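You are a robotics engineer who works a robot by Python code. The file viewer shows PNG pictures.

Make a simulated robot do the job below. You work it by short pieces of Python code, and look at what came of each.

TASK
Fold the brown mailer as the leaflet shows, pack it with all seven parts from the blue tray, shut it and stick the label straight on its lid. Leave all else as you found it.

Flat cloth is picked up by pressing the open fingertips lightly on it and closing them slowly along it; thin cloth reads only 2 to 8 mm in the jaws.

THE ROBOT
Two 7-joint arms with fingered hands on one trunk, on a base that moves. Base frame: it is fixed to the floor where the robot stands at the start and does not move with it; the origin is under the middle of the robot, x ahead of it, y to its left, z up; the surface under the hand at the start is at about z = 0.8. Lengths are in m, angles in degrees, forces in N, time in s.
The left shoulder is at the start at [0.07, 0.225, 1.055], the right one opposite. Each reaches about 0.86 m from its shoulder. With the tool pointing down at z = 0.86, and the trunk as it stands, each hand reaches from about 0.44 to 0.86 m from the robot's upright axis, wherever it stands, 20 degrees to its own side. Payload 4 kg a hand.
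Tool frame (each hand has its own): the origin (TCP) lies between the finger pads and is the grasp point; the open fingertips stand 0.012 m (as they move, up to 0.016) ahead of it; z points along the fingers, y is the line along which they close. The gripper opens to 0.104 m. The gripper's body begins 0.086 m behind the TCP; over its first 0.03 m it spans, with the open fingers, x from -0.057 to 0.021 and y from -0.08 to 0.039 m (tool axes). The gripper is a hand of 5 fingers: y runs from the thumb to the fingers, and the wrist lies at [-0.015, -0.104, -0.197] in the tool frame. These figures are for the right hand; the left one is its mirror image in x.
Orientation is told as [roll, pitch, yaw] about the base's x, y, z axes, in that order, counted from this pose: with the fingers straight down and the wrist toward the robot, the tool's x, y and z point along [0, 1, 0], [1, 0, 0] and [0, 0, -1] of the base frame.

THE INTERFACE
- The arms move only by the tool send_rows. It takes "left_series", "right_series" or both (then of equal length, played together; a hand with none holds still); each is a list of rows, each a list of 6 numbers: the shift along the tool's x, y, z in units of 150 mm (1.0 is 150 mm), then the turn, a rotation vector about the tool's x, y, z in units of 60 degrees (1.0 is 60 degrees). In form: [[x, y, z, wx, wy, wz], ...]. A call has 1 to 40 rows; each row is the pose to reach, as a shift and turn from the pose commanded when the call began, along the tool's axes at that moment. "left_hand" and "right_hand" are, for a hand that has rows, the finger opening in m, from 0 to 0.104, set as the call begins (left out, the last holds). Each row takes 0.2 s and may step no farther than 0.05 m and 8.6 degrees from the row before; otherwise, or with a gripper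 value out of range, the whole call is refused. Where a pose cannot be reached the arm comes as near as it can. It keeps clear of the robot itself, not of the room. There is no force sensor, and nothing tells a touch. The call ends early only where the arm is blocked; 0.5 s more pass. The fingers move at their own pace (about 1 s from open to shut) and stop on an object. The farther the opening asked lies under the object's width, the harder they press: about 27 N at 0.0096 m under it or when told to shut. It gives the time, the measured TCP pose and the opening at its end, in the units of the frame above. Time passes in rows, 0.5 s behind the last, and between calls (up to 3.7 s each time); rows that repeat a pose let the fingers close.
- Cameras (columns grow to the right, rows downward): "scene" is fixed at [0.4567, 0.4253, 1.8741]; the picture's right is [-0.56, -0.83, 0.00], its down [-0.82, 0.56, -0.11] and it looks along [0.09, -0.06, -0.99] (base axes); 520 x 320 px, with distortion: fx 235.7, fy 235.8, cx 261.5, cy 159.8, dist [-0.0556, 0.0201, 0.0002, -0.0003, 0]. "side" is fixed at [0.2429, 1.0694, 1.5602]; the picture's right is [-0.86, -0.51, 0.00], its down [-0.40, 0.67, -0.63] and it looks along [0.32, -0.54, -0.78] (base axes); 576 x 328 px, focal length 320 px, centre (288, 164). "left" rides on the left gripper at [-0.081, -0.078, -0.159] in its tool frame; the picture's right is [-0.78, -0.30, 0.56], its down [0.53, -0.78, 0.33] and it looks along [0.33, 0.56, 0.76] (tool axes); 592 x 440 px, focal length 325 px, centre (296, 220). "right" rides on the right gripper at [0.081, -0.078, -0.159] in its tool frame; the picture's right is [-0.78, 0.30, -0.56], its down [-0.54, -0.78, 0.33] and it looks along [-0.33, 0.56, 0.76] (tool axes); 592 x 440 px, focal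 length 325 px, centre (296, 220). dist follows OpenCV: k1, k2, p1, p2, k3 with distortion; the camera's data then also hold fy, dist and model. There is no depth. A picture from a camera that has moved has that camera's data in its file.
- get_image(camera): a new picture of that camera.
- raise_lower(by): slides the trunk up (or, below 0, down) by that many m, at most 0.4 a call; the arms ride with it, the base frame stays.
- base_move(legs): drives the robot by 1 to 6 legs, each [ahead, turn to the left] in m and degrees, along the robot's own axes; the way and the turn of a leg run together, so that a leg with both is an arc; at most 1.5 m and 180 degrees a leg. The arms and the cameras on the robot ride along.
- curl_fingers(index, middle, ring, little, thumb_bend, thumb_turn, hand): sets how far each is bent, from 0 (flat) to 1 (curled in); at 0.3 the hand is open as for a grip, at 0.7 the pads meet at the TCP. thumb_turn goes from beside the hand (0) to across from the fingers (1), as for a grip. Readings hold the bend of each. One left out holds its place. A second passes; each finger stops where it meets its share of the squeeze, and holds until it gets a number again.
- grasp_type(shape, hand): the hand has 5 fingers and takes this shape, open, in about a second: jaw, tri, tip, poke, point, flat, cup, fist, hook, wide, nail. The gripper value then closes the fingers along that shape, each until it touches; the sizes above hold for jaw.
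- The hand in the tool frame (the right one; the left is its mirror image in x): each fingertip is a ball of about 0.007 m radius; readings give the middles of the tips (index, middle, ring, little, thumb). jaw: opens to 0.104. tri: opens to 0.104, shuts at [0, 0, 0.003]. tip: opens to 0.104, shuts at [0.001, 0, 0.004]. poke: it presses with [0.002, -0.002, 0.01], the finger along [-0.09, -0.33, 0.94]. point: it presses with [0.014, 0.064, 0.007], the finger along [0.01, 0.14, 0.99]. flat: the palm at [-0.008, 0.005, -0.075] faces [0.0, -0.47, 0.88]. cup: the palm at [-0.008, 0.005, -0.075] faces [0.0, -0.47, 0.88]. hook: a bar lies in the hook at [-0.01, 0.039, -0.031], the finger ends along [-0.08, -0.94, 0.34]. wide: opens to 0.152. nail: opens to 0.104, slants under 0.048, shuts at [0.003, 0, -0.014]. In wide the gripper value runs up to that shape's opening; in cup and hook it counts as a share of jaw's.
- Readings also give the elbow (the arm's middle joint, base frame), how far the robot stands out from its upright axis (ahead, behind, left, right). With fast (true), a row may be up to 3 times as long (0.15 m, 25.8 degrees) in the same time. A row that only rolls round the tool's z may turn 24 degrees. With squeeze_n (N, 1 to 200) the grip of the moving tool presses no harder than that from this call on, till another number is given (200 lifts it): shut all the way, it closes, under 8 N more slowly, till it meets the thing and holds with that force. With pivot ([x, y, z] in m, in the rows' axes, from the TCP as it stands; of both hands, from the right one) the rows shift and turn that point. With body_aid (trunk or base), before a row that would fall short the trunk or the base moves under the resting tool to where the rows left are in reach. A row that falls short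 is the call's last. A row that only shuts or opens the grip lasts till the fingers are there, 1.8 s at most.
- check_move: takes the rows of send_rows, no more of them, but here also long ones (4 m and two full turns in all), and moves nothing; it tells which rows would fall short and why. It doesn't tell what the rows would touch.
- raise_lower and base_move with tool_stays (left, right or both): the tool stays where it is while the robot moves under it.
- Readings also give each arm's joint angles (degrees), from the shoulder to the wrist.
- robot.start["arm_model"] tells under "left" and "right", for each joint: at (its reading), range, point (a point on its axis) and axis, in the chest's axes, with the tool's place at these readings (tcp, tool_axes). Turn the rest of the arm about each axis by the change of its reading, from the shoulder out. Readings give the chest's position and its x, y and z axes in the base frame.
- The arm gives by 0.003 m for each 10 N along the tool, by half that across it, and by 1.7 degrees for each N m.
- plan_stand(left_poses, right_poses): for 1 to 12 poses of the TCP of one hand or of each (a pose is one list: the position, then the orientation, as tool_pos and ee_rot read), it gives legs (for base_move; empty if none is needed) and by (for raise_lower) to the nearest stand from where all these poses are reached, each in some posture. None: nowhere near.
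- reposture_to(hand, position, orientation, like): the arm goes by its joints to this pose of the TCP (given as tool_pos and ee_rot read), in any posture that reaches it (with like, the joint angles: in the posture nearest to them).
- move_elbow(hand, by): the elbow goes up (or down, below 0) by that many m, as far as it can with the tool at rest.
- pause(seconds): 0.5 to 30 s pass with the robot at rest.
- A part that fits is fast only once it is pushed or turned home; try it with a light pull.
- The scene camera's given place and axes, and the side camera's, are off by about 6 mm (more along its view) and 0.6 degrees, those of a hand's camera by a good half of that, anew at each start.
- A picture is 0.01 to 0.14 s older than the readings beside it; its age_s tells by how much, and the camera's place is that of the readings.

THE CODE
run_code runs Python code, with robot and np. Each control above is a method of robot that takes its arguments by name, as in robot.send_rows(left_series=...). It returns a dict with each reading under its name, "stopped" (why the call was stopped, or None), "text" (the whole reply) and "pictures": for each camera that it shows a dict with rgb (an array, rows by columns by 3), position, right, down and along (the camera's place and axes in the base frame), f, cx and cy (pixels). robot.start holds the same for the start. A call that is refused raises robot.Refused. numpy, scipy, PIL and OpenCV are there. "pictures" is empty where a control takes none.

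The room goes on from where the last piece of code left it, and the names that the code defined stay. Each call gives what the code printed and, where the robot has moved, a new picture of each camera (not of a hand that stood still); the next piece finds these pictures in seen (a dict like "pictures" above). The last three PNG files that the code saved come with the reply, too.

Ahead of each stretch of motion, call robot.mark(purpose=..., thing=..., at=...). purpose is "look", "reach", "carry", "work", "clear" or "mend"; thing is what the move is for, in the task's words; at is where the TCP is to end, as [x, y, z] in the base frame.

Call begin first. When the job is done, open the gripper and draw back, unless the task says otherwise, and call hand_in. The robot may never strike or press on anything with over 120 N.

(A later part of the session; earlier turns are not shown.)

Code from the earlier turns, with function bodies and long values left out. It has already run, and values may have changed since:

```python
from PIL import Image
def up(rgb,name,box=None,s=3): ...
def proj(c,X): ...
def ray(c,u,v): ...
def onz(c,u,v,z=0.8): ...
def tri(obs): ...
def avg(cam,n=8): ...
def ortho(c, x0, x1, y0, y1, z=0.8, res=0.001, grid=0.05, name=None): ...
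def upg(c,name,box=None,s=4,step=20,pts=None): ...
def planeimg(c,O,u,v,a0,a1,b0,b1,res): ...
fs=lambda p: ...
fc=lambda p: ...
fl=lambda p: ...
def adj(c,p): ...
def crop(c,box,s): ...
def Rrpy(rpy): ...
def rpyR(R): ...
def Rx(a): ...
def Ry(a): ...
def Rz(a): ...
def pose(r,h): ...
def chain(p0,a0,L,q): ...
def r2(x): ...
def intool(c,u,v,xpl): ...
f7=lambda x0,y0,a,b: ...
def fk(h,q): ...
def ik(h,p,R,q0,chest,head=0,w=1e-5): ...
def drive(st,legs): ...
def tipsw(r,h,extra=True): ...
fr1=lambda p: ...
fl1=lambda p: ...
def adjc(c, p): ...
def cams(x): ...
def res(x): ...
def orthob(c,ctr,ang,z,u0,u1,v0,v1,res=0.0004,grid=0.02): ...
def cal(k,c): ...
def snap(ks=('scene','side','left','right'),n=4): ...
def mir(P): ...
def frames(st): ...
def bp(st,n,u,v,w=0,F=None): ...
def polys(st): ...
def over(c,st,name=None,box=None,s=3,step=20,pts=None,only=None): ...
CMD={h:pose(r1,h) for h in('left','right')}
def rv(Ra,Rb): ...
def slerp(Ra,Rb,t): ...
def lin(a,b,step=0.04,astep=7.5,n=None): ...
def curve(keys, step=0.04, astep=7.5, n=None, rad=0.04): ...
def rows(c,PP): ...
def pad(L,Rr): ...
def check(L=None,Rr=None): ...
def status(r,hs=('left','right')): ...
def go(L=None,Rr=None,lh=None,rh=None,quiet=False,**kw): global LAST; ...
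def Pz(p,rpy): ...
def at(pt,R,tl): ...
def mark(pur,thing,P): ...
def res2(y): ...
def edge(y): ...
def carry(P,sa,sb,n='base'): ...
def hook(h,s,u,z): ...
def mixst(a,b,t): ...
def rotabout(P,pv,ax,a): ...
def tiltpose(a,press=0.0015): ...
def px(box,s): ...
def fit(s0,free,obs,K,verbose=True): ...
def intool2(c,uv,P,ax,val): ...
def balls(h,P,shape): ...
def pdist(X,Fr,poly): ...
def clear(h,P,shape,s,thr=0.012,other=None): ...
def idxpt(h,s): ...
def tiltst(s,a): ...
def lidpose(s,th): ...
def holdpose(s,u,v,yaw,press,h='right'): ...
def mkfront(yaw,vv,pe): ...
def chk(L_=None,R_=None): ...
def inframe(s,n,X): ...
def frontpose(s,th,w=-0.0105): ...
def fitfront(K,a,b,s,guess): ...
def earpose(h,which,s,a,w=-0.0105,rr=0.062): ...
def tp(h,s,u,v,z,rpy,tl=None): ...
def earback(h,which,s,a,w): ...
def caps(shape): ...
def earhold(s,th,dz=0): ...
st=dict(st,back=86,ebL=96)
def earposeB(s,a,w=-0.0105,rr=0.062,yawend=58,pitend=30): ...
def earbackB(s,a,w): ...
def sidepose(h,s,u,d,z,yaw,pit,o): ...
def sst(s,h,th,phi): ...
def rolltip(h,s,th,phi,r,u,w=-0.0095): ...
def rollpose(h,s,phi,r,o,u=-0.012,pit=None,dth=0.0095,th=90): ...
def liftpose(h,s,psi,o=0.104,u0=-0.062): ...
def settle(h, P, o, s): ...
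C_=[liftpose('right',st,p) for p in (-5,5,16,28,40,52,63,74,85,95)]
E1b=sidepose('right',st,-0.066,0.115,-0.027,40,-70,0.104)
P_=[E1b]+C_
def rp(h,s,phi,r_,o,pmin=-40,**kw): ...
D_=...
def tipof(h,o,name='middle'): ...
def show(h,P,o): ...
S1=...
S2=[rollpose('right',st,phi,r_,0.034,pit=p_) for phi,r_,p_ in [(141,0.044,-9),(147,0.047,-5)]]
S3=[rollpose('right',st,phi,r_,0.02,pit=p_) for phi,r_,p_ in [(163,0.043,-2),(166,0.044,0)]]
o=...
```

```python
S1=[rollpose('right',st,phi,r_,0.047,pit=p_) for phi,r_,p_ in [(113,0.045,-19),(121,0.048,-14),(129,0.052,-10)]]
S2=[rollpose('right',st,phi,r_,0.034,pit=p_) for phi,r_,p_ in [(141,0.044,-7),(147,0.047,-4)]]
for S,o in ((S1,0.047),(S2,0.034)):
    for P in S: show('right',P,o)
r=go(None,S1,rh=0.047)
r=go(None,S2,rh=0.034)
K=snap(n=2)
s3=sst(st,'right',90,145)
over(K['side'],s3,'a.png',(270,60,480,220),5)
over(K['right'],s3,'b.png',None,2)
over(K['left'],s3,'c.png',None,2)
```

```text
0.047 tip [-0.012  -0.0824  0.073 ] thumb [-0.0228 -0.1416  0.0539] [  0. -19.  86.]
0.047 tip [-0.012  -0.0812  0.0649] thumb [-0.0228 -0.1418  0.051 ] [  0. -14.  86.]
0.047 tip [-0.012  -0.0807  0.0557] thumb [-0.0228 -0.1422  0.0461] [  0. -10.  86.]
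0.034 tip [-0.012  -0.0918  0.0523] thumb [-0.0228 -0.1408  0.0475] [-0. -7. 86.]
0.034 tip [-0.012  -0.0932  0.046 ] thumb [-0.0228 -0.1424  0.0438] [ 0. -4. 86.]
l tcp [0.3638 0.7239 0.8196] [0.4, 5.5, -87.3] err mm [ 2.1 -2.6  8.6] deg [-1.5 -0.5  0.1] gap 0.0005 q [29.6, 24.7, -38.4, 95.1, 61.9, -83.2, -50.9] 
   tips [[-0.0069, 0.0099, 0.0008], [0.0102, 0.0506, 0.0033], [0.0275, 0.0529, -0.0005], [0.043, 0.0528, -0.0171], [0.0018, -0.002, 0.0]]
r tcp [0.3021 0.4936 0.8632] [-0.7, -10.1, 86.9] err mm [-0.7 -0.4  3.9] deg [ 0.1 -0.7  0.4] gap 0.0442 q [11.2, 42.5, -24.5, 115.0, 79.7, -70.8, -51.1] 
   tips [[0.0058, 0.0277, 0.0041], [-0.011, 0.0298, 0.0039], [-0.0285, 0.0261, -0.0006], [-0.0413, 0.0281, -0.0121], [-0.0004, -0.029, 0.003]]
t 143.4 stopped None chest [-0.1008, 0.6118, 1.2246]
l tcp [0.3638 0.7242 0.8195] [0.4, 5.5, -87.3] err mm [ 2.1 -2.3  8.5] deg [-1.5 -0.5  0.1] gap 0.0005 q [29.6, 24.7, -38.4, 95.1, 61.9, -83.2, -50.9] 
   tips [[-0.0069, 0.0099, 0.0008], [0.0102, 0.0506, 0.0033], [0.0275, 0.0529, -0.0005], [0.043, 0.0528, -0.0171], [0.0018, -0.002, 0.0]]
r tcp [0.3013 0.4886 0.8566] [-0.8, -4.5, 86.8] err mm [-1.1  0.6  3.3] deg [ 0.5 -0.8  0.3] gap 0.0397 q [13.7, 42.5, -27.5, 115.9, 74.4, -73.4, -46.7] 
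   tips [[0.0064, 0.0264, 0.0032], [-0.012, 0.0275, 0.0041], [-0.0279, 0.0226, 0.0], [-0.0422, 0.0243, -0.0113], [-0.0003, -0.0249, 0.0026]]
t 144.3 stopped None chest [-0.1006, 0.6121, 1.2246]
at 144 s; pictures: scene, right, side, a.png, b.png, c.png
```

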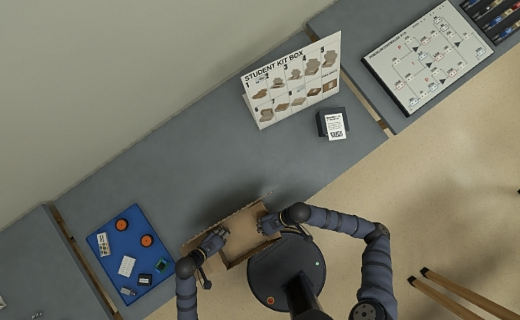

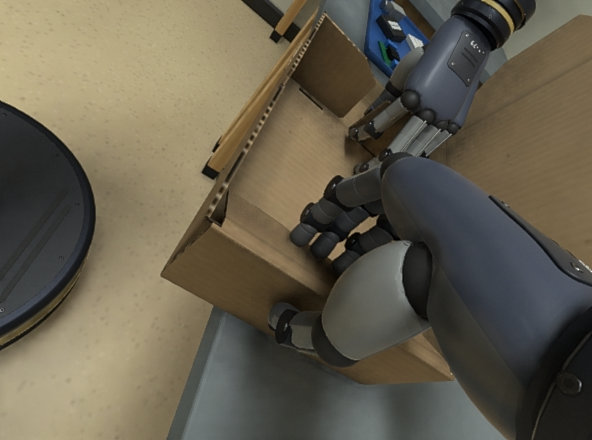

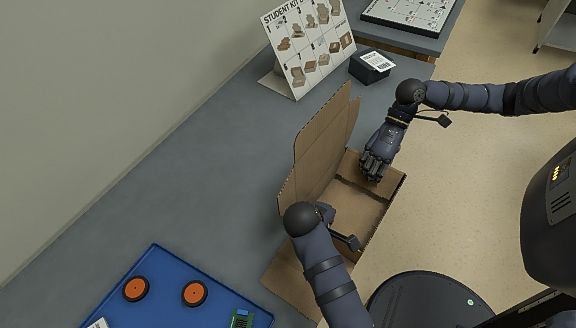

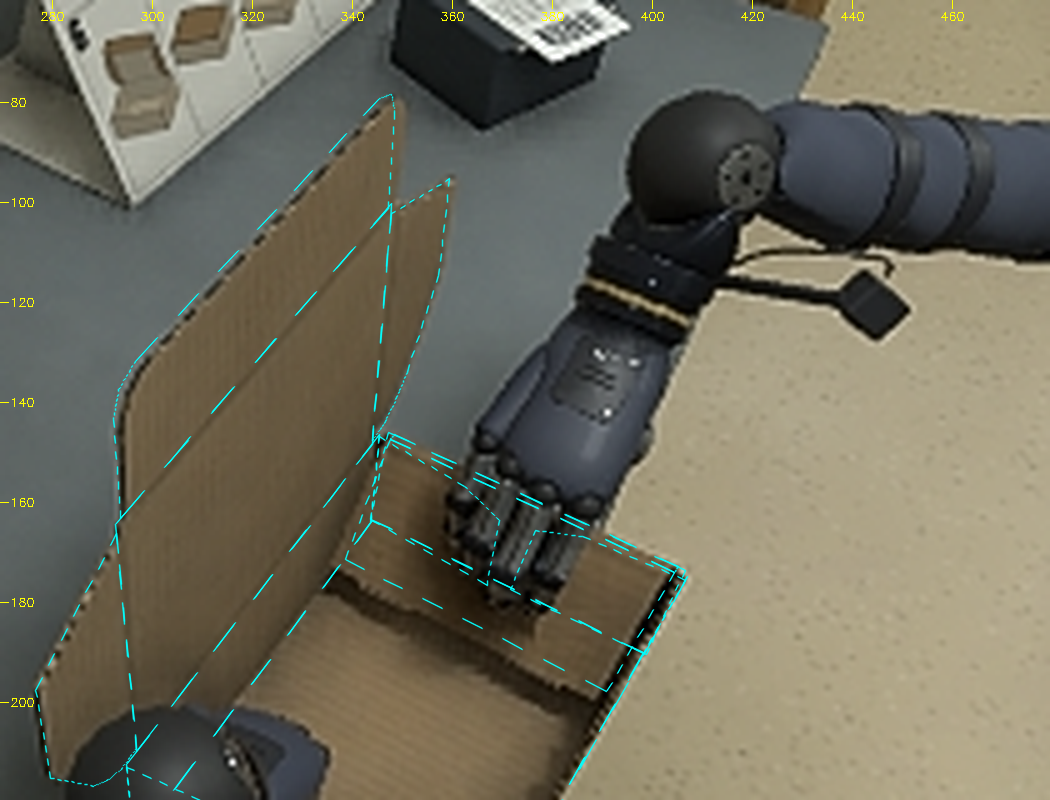

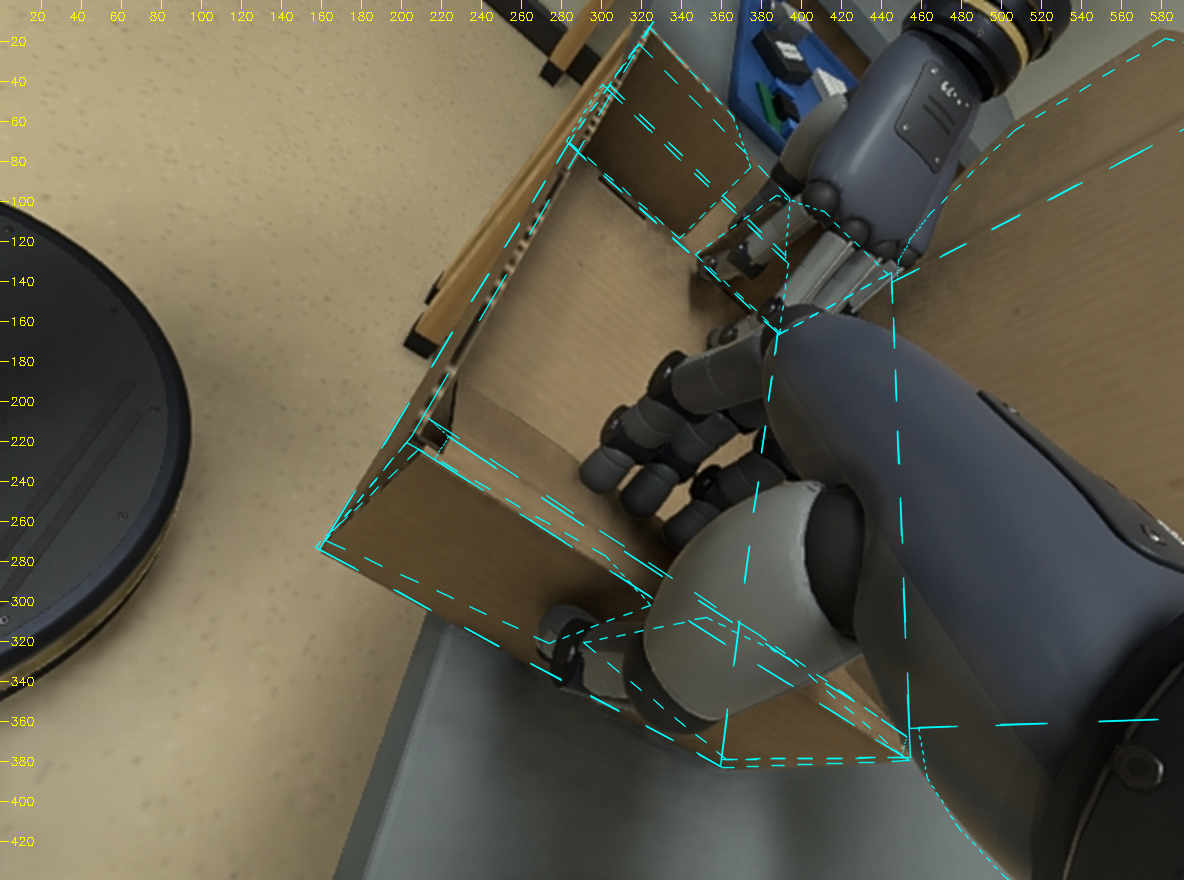

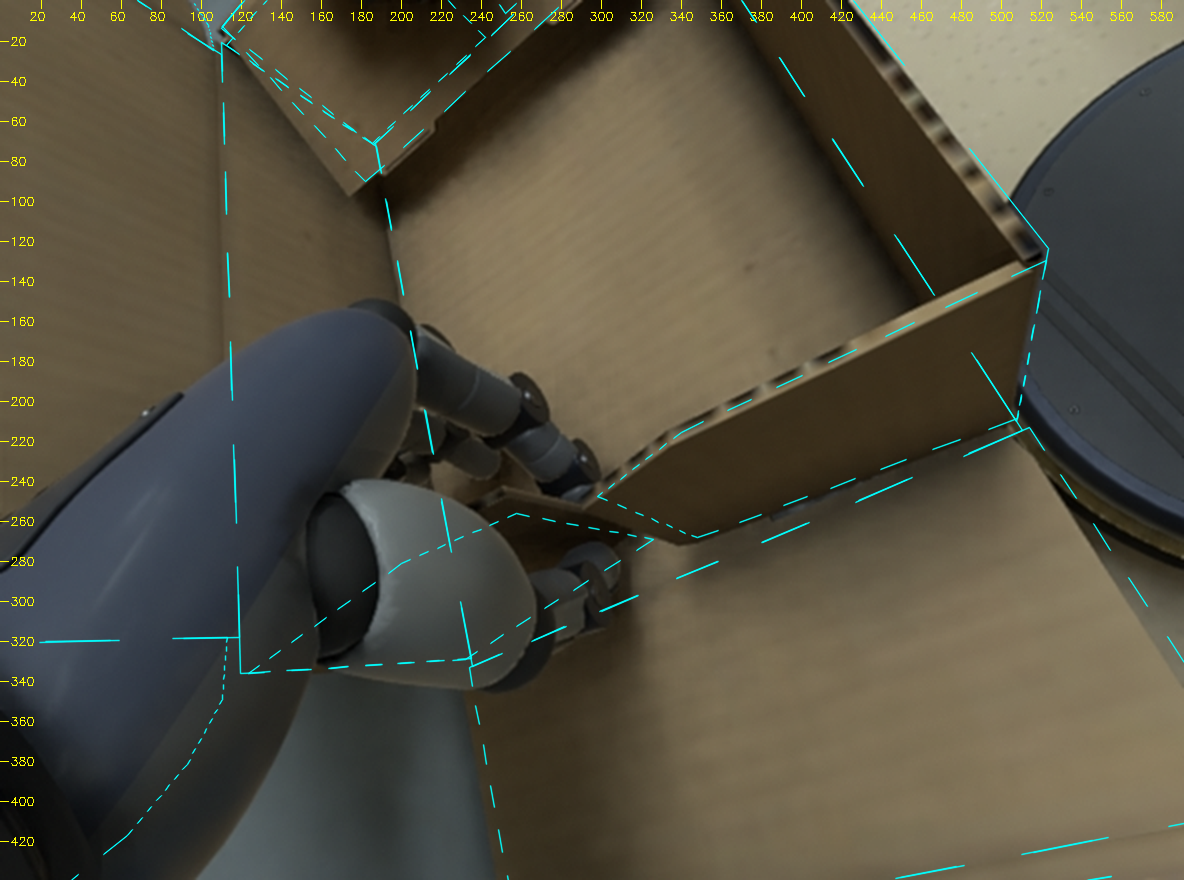

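```python
S3=[rollpose('right',st,phi,r_,0.02,pit=p_) for phi,r_,p_ in [(163,0.045,-2),(166,0.046,0)]]
S4=[rollpose('right',st,180,0.045,0.01,pit=0)]*3
show('right',S3[-1],0.02);show('right',S4[-1],0.01);print(inframe(st,'base',S4[-1][0]))
r=go(None,S3,rh=0.02)
r=go(None,S4,rh=0.0)
K=snap(n=2)
s3=sst(st,'right',90,180)
over(K['side'],s3,'a.png',(300,110,430,220),8)
over(K['right'],s3,'b.png',None,2)
over(K['left'],None,'c.png',(80,0,330,130),5)
```

```text
0.02 tip [-0.012  -0.1062  0.0369] thumb [-0.0228 -0.1414  0.0381] [ 0.  0. 86.]
0.01 tip [-0.012  -0.117   0.0335] thumb [-0.0228 -0.1422  0.0347] [ 0.  0. 86.]
[-0.0228 -0.1292  0.0375]
l tcp [0.3638 0.7243 0.8194] [0.4, 5.3, -87.3] err mm [ 2.1 -2.2  8.4] deg [-1.7 -0.5  0.1] gap 0.0004 q [29.6, 24.7, -38.4, 95.2, 61.9, -83.2, -50.9] 
   tips [[-0.0069, 0.0099, 0.0008], [0.0102, 0.0506, 0.0033], [0.0275, 0.0529, -0.0005], [0.043, 0.0528, -0.0171], [0.0018, -0.002, 0.0]]
r tcp [0.3011 0.4826 0.8478] [-0.5, -0.1, 86.7] err mm [-1.   0.3  1.9] deg [ 0.1 -0.5  0.3] gap 0.0318 q [15.2, 42.4, -29.7, 116.0, 70.8, -75.6, -44.4] 
   tips [[0.0059, 0.0234, 0.0028], [-0.0115, 0.0234, 0.0045], [-0.0278, 0.0209, 0.0002], [-0.0434, 0.0208, -0.0126], [0.0005, -0.0187, 0.0019]]
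t 145.2 stopped None chest [-0.1004, 0.6124, 1.2246]
l tcp [0.3638 0.7243 0.8194] [0.4, 5.3, -87.3] err mm [ 2.1 -2.2  8.4] deg [-1.7 -0.5  0.1] gap 0.0004 q [29.7, 24.7, -38.4, 95.1, 61.9, -83.2, -50.9] 
   tips [[-0.0069, 0.0099, 0.0008], [0.0108, 0.0522, 0.0029], [0.0275, 0.0529, -0.0005], [0.043, 0.0528, -0.0171], [0.0018, -0.002, 0.0]]
r tcp [0.3017 0.4777 0.8453] [-0.6, -0.2, 86.8] err mm [0.  1.2 2.8] deg [ 0.2 -0.6  0.4] gap 0.0241 q [14.6, 43.1, -29.3, 115.5, 71.5, -75.0, -45.6] 
   tips [[0.0061, 0.0196, 0.0041], [-0.0116, 0.02, 0.005], [-0.0282, 0.0188, -0.0005], [-0.0418, 0.0171, -0.0122], [0.0008, -0.0125, 0.0009]]
t 146.3 stopped None chest [-0.0994, 0.6135, 1.2247]
at 146 s; pictures: scene, right, side, a.png, b.png, c.png
```

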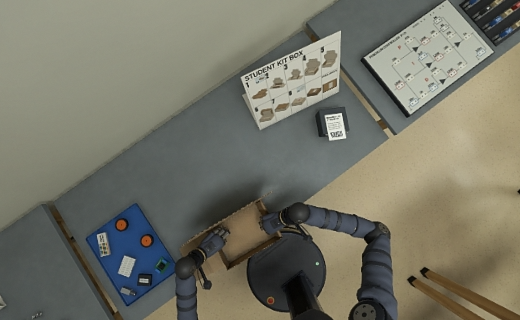

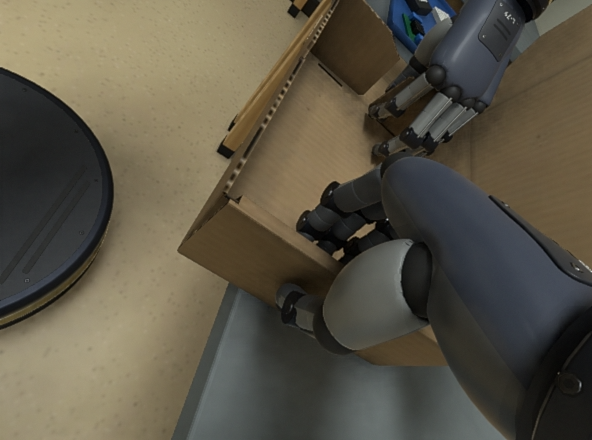

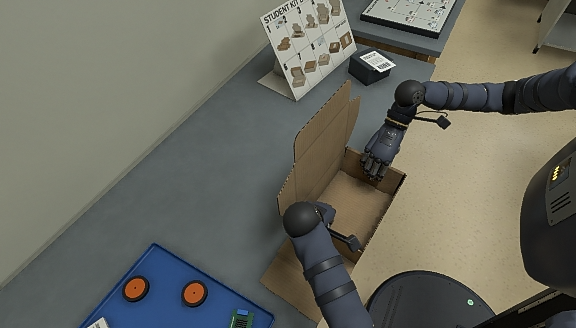

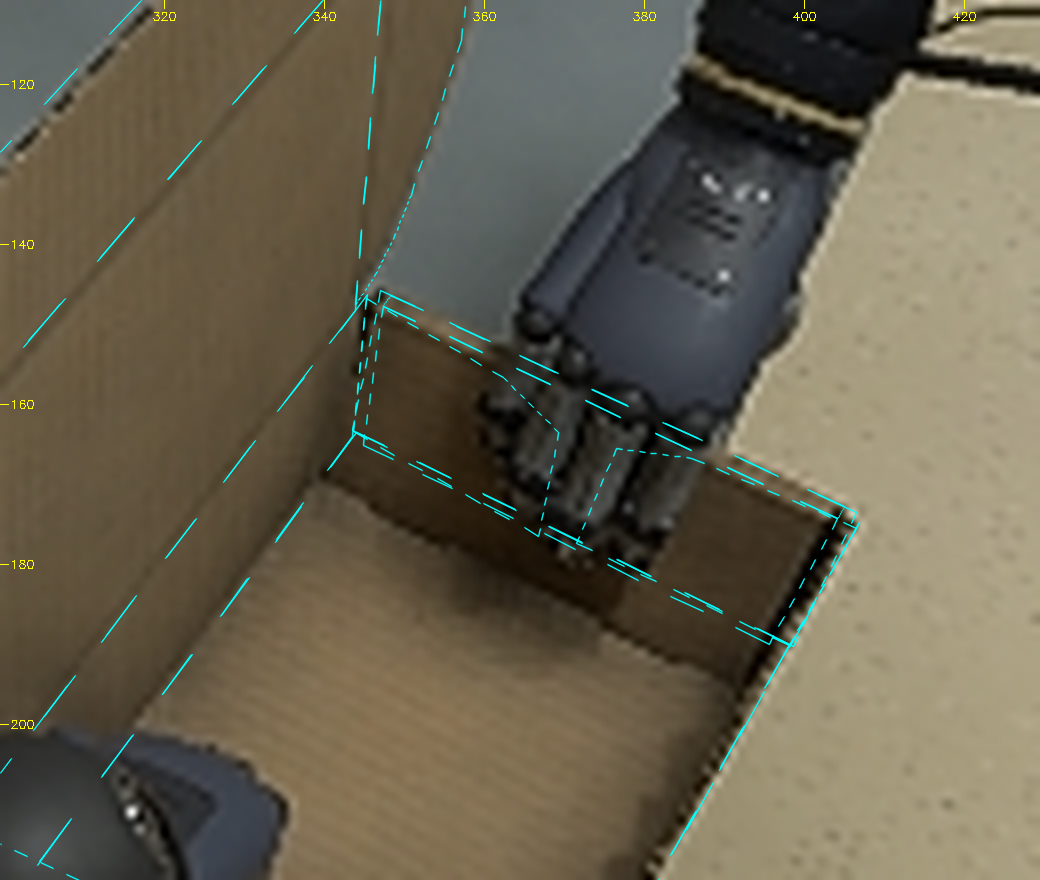

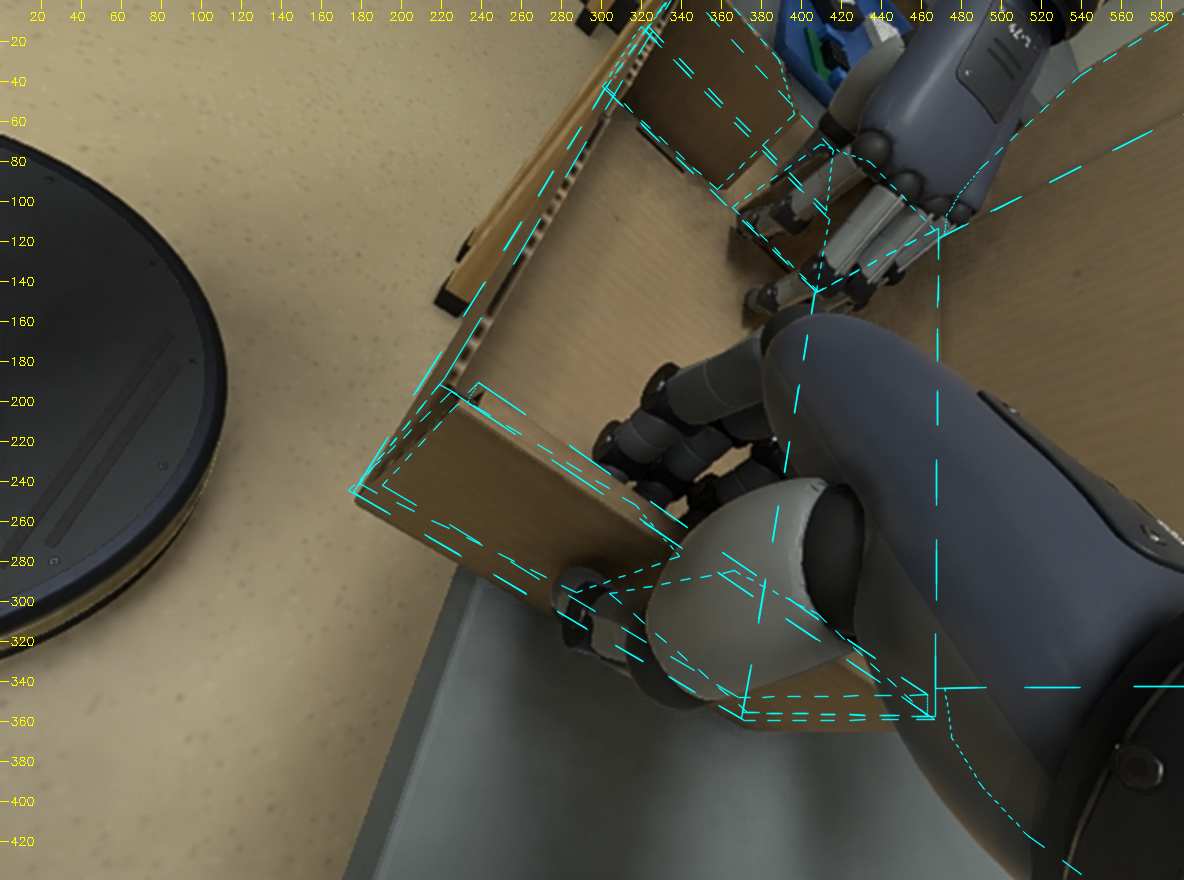

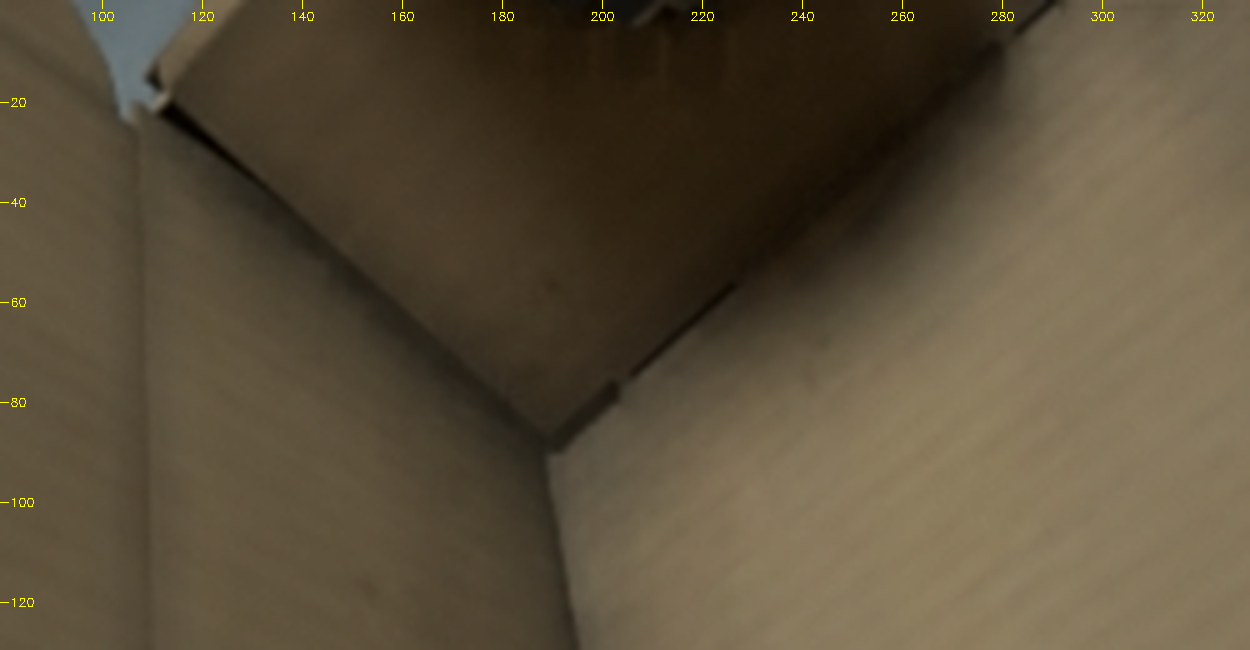

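```python
K=snap(n=3)
s3=sst(st,'right',90,162)
over(K['side'],s3,'a.png',(300,110,430,220),8)
over(K['right'],None,'b.png',(160,150,400,370),4)
over(K['left'],s3,'c.png',(80,0,330,130),5)
```

```text
at 146 s; pictures: a.png, b.png, c.png
```

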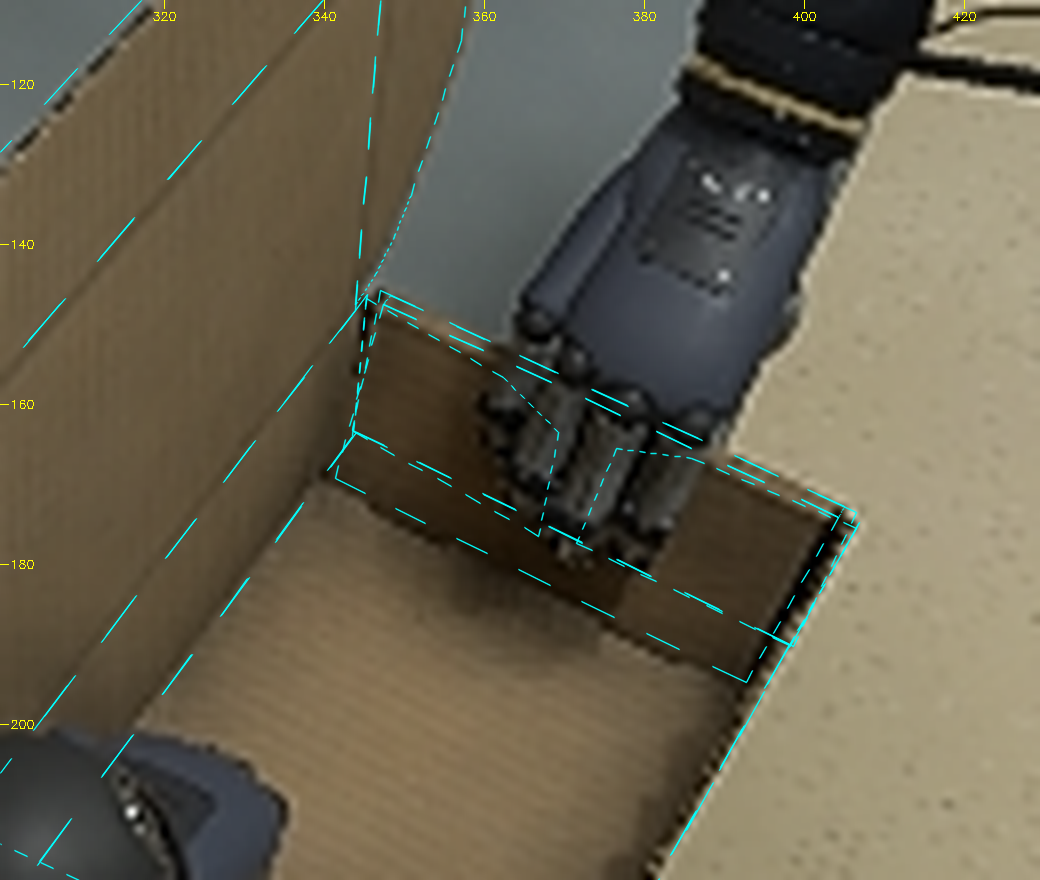

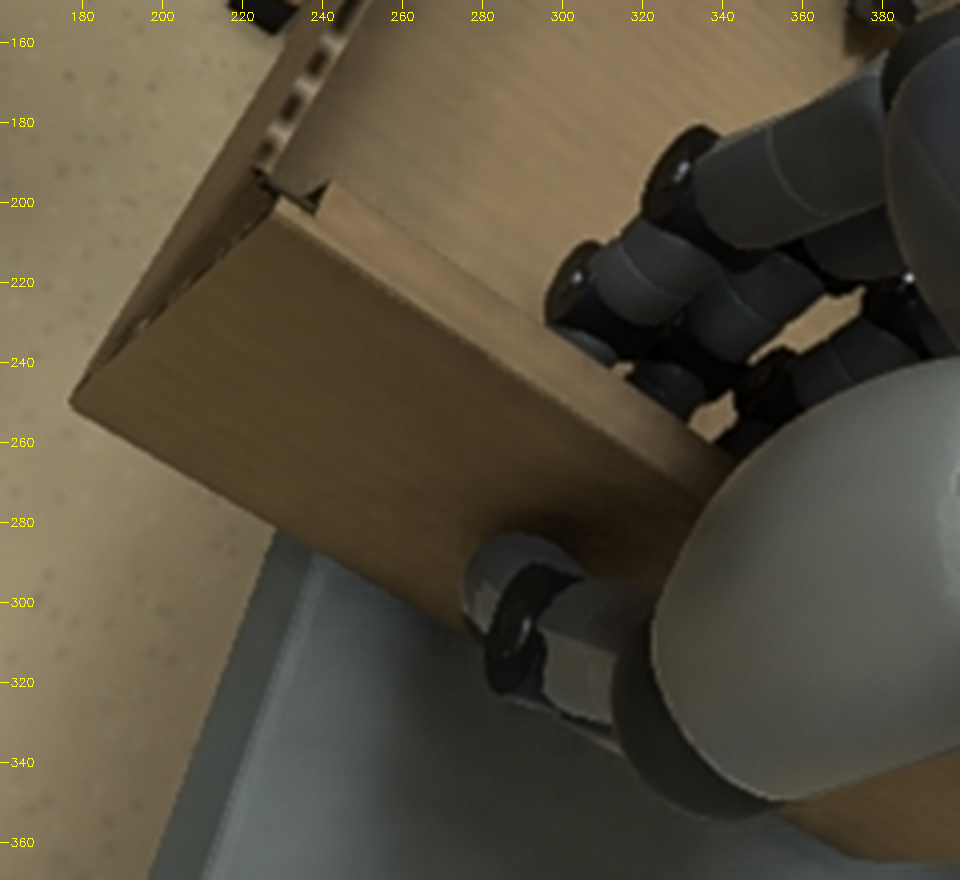

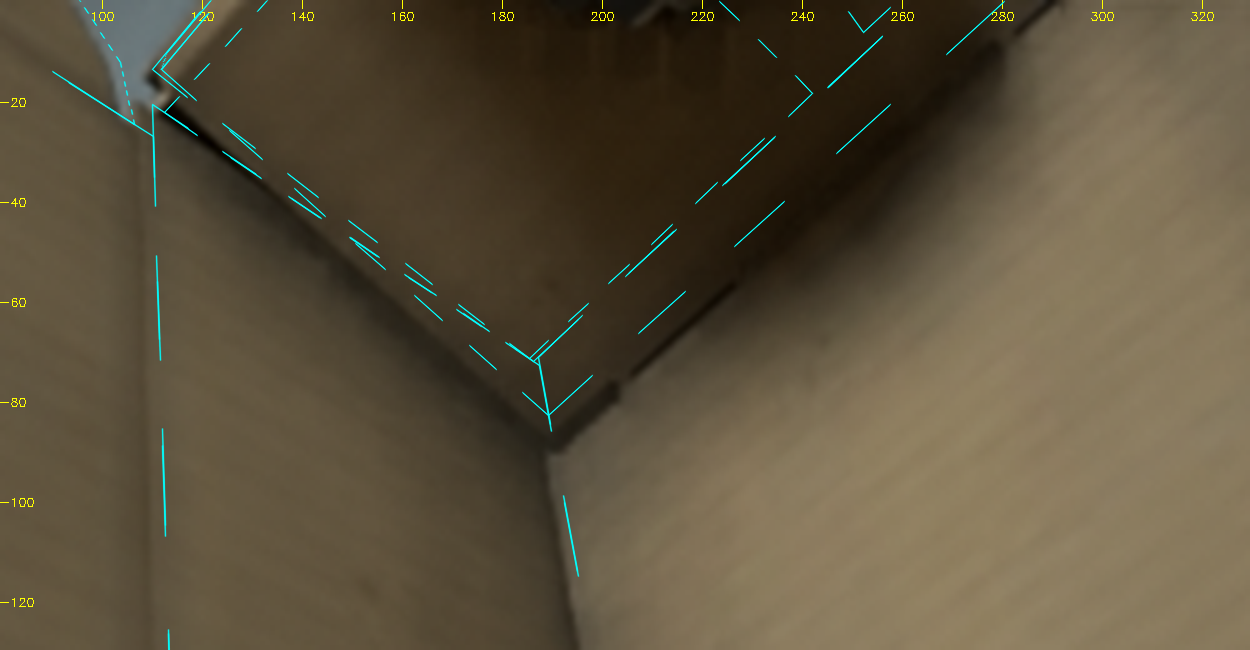

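```python
def wallpinch(h,s,u,d,z,pit):
    sg=1 if h=='left' else -1
    return (bp(s,'base',u,sg*(0.1325+d),z),Rrpy([0,pit,s['yaw']-sg*90]))
for z,pit in [(0.03,2),(0.022,5),(0.018,8)]:
    P=wallpinch('right',st,-0.0228,-0.003,z,pit);print(z,pit,clear('right',P,0.018,sst(st,'right',90,172),0.006))
T_=[wallpinch('right',st,-0.0228,d,z,pit) for d,z,pit in [(-0.003,0.031,2),(-0.0025,0.025,4),(-0.002,0.02,6),(-0.002,0.02,6)]]
r=go(None,T_,rh=0.0,squeeze_n=200)
print(r['text'][:900])
K=snap(n=2)
s3=sst(st,'right',90,180)
over(K['side'],s3,'a.png',(300,110,430,220),8)
over(K['right'],s3,'b.png',None,2)
over(K['left'],None,'c.png',(80,0,330,130),5)
```

```text
0.03 2 ring-ebR+ 1, little-ebR+ 3, middle-efR+ 5, thumb-outR- 4, index-innR- -4, middle-innR- -4, ring-innR- -2, little-innR- 0
0.022 5 ring-ebR+ 1, little-ebR+ 3, index-efR+ 6, middle-efR+ 5, thumb-outR- 3, thumb-stpR- 4, index-innR- -6, middle-innR- -6, ring-innR- -4, little-innR- -0
0.018 8 index-base+ 3, middle-base+ 3, ring-ebR+ 0, little-ebR+ 4, index-efR+ 5, middle-efR+ 5, thumb-outR- -1, thumb-stpR- -0, index-innR- -7, middle-innR- -7, ring-innR- -5, little-innR- -0, middle-TABLE 5
l tcp [0.363  0.7255 0.8189] [0.7, 5.4, -87.1] err mm [ 1.3 -1.   7.9] deg [-1.6 -0.8  0.3] gap 0.0004 q [29.7, 24.6, -38.5, 94.9, 61.8, -83.0, -50.9] 
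   tips [[-0.0069, 0.0099, 0.0008], [0.0109, 0.053, 0.0034], [0.0275, 0.0529, -0.0005], [0.043, 0.0528, -0.0171], [0.0013, -0.0036, 0.0003]]
r tcp [0.3022 0.48   0.8419] [-1.2, 4.4, 86.9] err mm [ 0.6  4.8 16.9] deg [ 1.5 -1.3  0.6] gap 0.0234 q [17.2, 41.7, -32.5, 115.7, 66.7, -78.0, -42.3] 
   tips [[0.0061, 0.0172, 0.0024], [-0.0106, 0.0182, 0.0032], [-0.0278, 0.0167, -0.0003], [-0.0436, 0.016, -0.0115], [0.0007, -0.0145, 0.0016]]
t 147.6 stopped None chest [-0.1037, 0.6132, 1.2257]
time_s: 147.6
left_tool_pos: [0.363, 0.7255, 0.8189]
left_ee_rot: [0.7, 5.4, -87.1]
left_finger_gap: 0.0004
left_shape: fingers
left_bend: [0.7, 0.35, 0.35, 0.35, 0.71, 1.0]
left_fingertips: [[-0.0069, 0.0099, 0.0008], [0.0109, 0.053, 0.0034], [0.0275, 0.0529, -0.0005], [0.043, 0.0528, -0.0171], [0.0013, -0.0036, 0.0003]]
left_joint angles: [29.7, 24.6, -38.5, 94.9, 61.8, -83.0, -50.9]
left_elbow: [0.1163, 0.9733, 0.9664]
right_tool_pos: [0.3022, 0.48, 0.8419]
right_ee_rot: [-1.2, 4.4, 86.9]
right_finger_gap: 0.0234
right_shape: jaw
right_bend: [0.63, 0.62, 0.63, 0.65, 0.62, 1.0]
right_fingertips: [[0.0061, 0.0172, 0.0024], [-0.0106, 0.0182, 0.0032], [-0.0278, 0.0167, -0.0003], [-0.0436, 0.016, -0.0115], [0.0007, -0.0145, 0.0016]]
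right_joint angles: [17.2, 41.7, -32.5, 115.7, 66.7, -78.0, -42.3]
right_elbow: [0.0838, 0.1819, 0.987]
right joints allow a turn about the tool's z of: [150.0
at 148 s; pictures: scene, right, side, a.png, b.png, c.png
```

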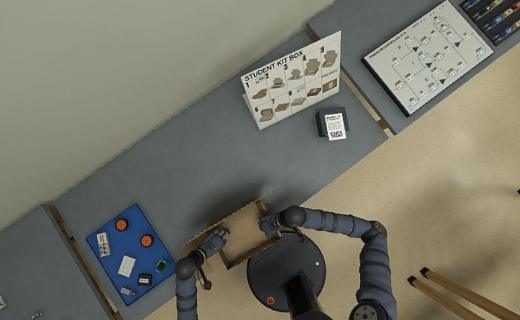

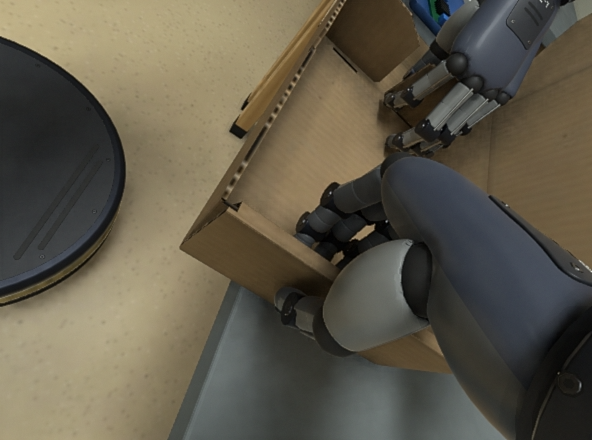

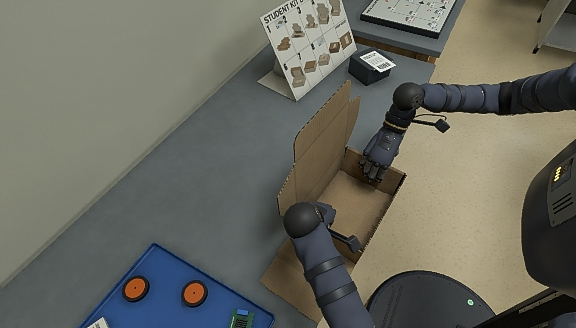

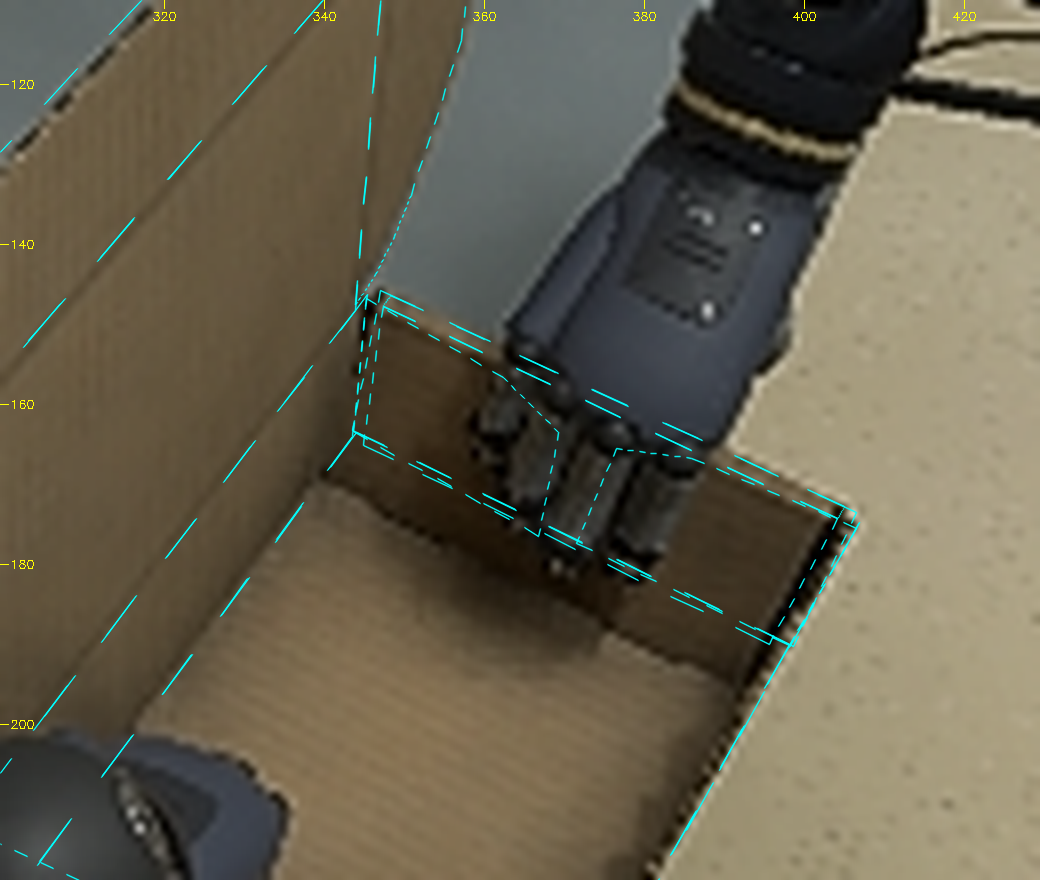

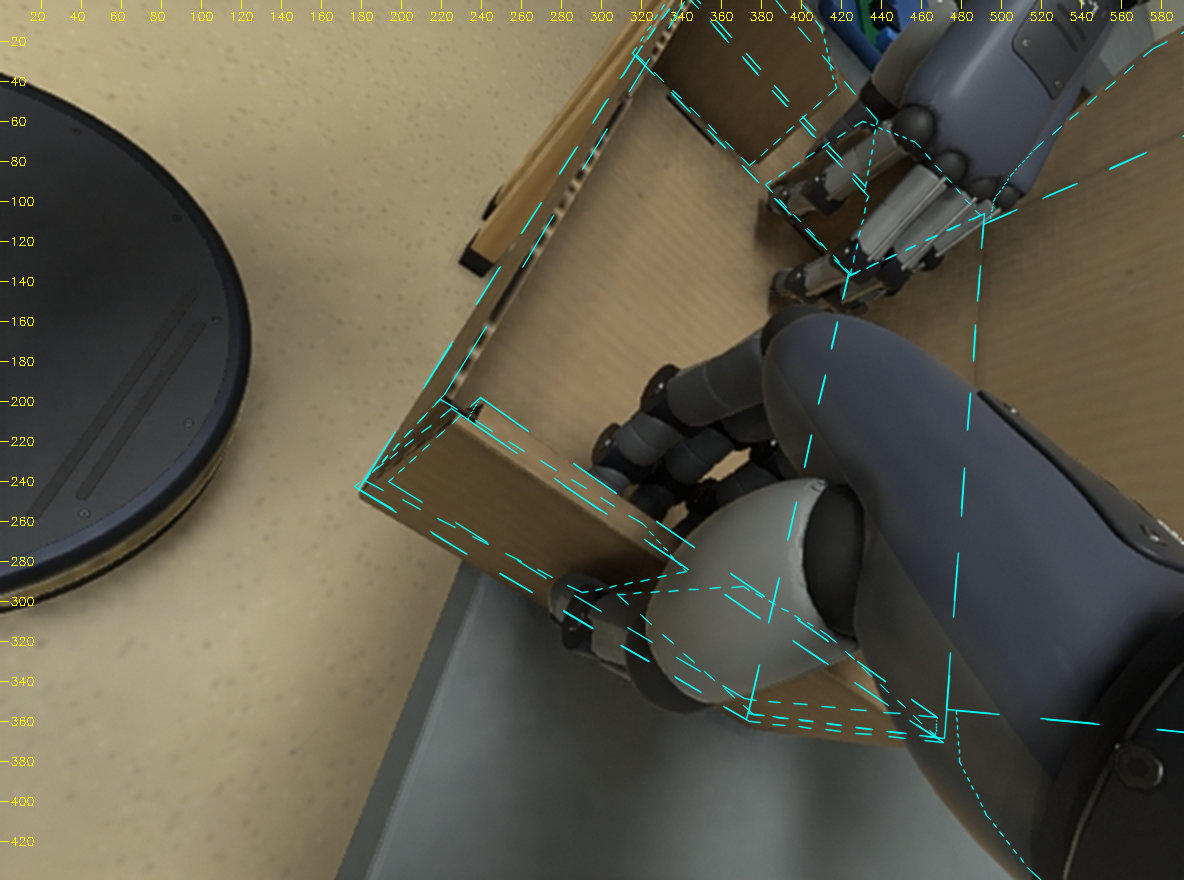

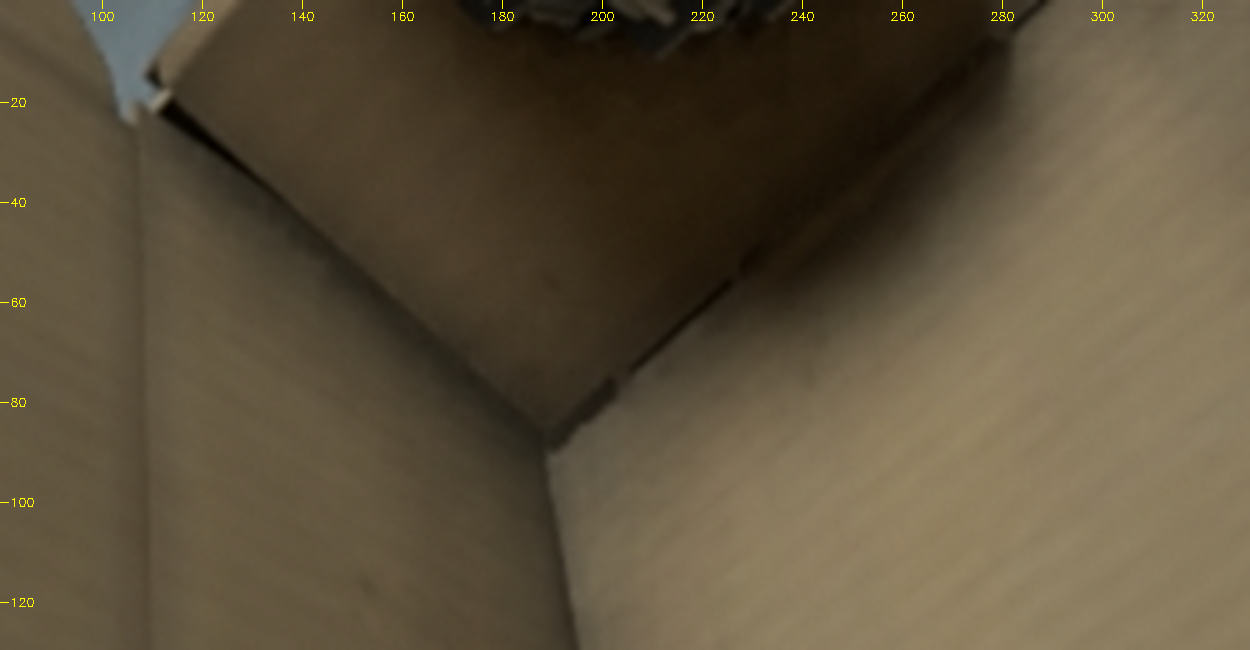

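```python
K=snap(n=8)
def enh(c,box,s,name,g=0.6):
    a=np.array(Image.fromarray(c['rgb']).crop(box).resize(((box[2]-box[0])*s,(box[3]-box[1])*s),Image.BICUBIC)).astype(float)
    a=(a-a.min())/(np.percentile(a,99.5)-a.min());Image.fromarray((np.clip(a,0,1)**g*255).astype(np.uint8)).save(name)
enh(K['left'],(170,0,310,100),9,'a.png')
enh(K['left'],(90,0,150,45),18,'b.png')
enh(K['right'],(200,180,280,250),14,'c.png')
F=frames(sst(st,'right',90,160))
for nm,uv in dict(tabA=(206,74.5),tabB=(227,56.5),corner=(189,87),cornerBase=(189,90)).items():
    print(nm,inframe(st,'base',onz(K['left'],*uv,0.805)).round(4))
```

```text
tabA [ 0.0611 -0.1047  0.    ]
tabB [ 0.0333 -0.1037  0.    ]
corner [ 0.0847 -0.1082  0.    ]
cornerBase [ 0.0854 -0.1044  0.    ]
at 148 s; pictures: a.png, b.png, c.png
```

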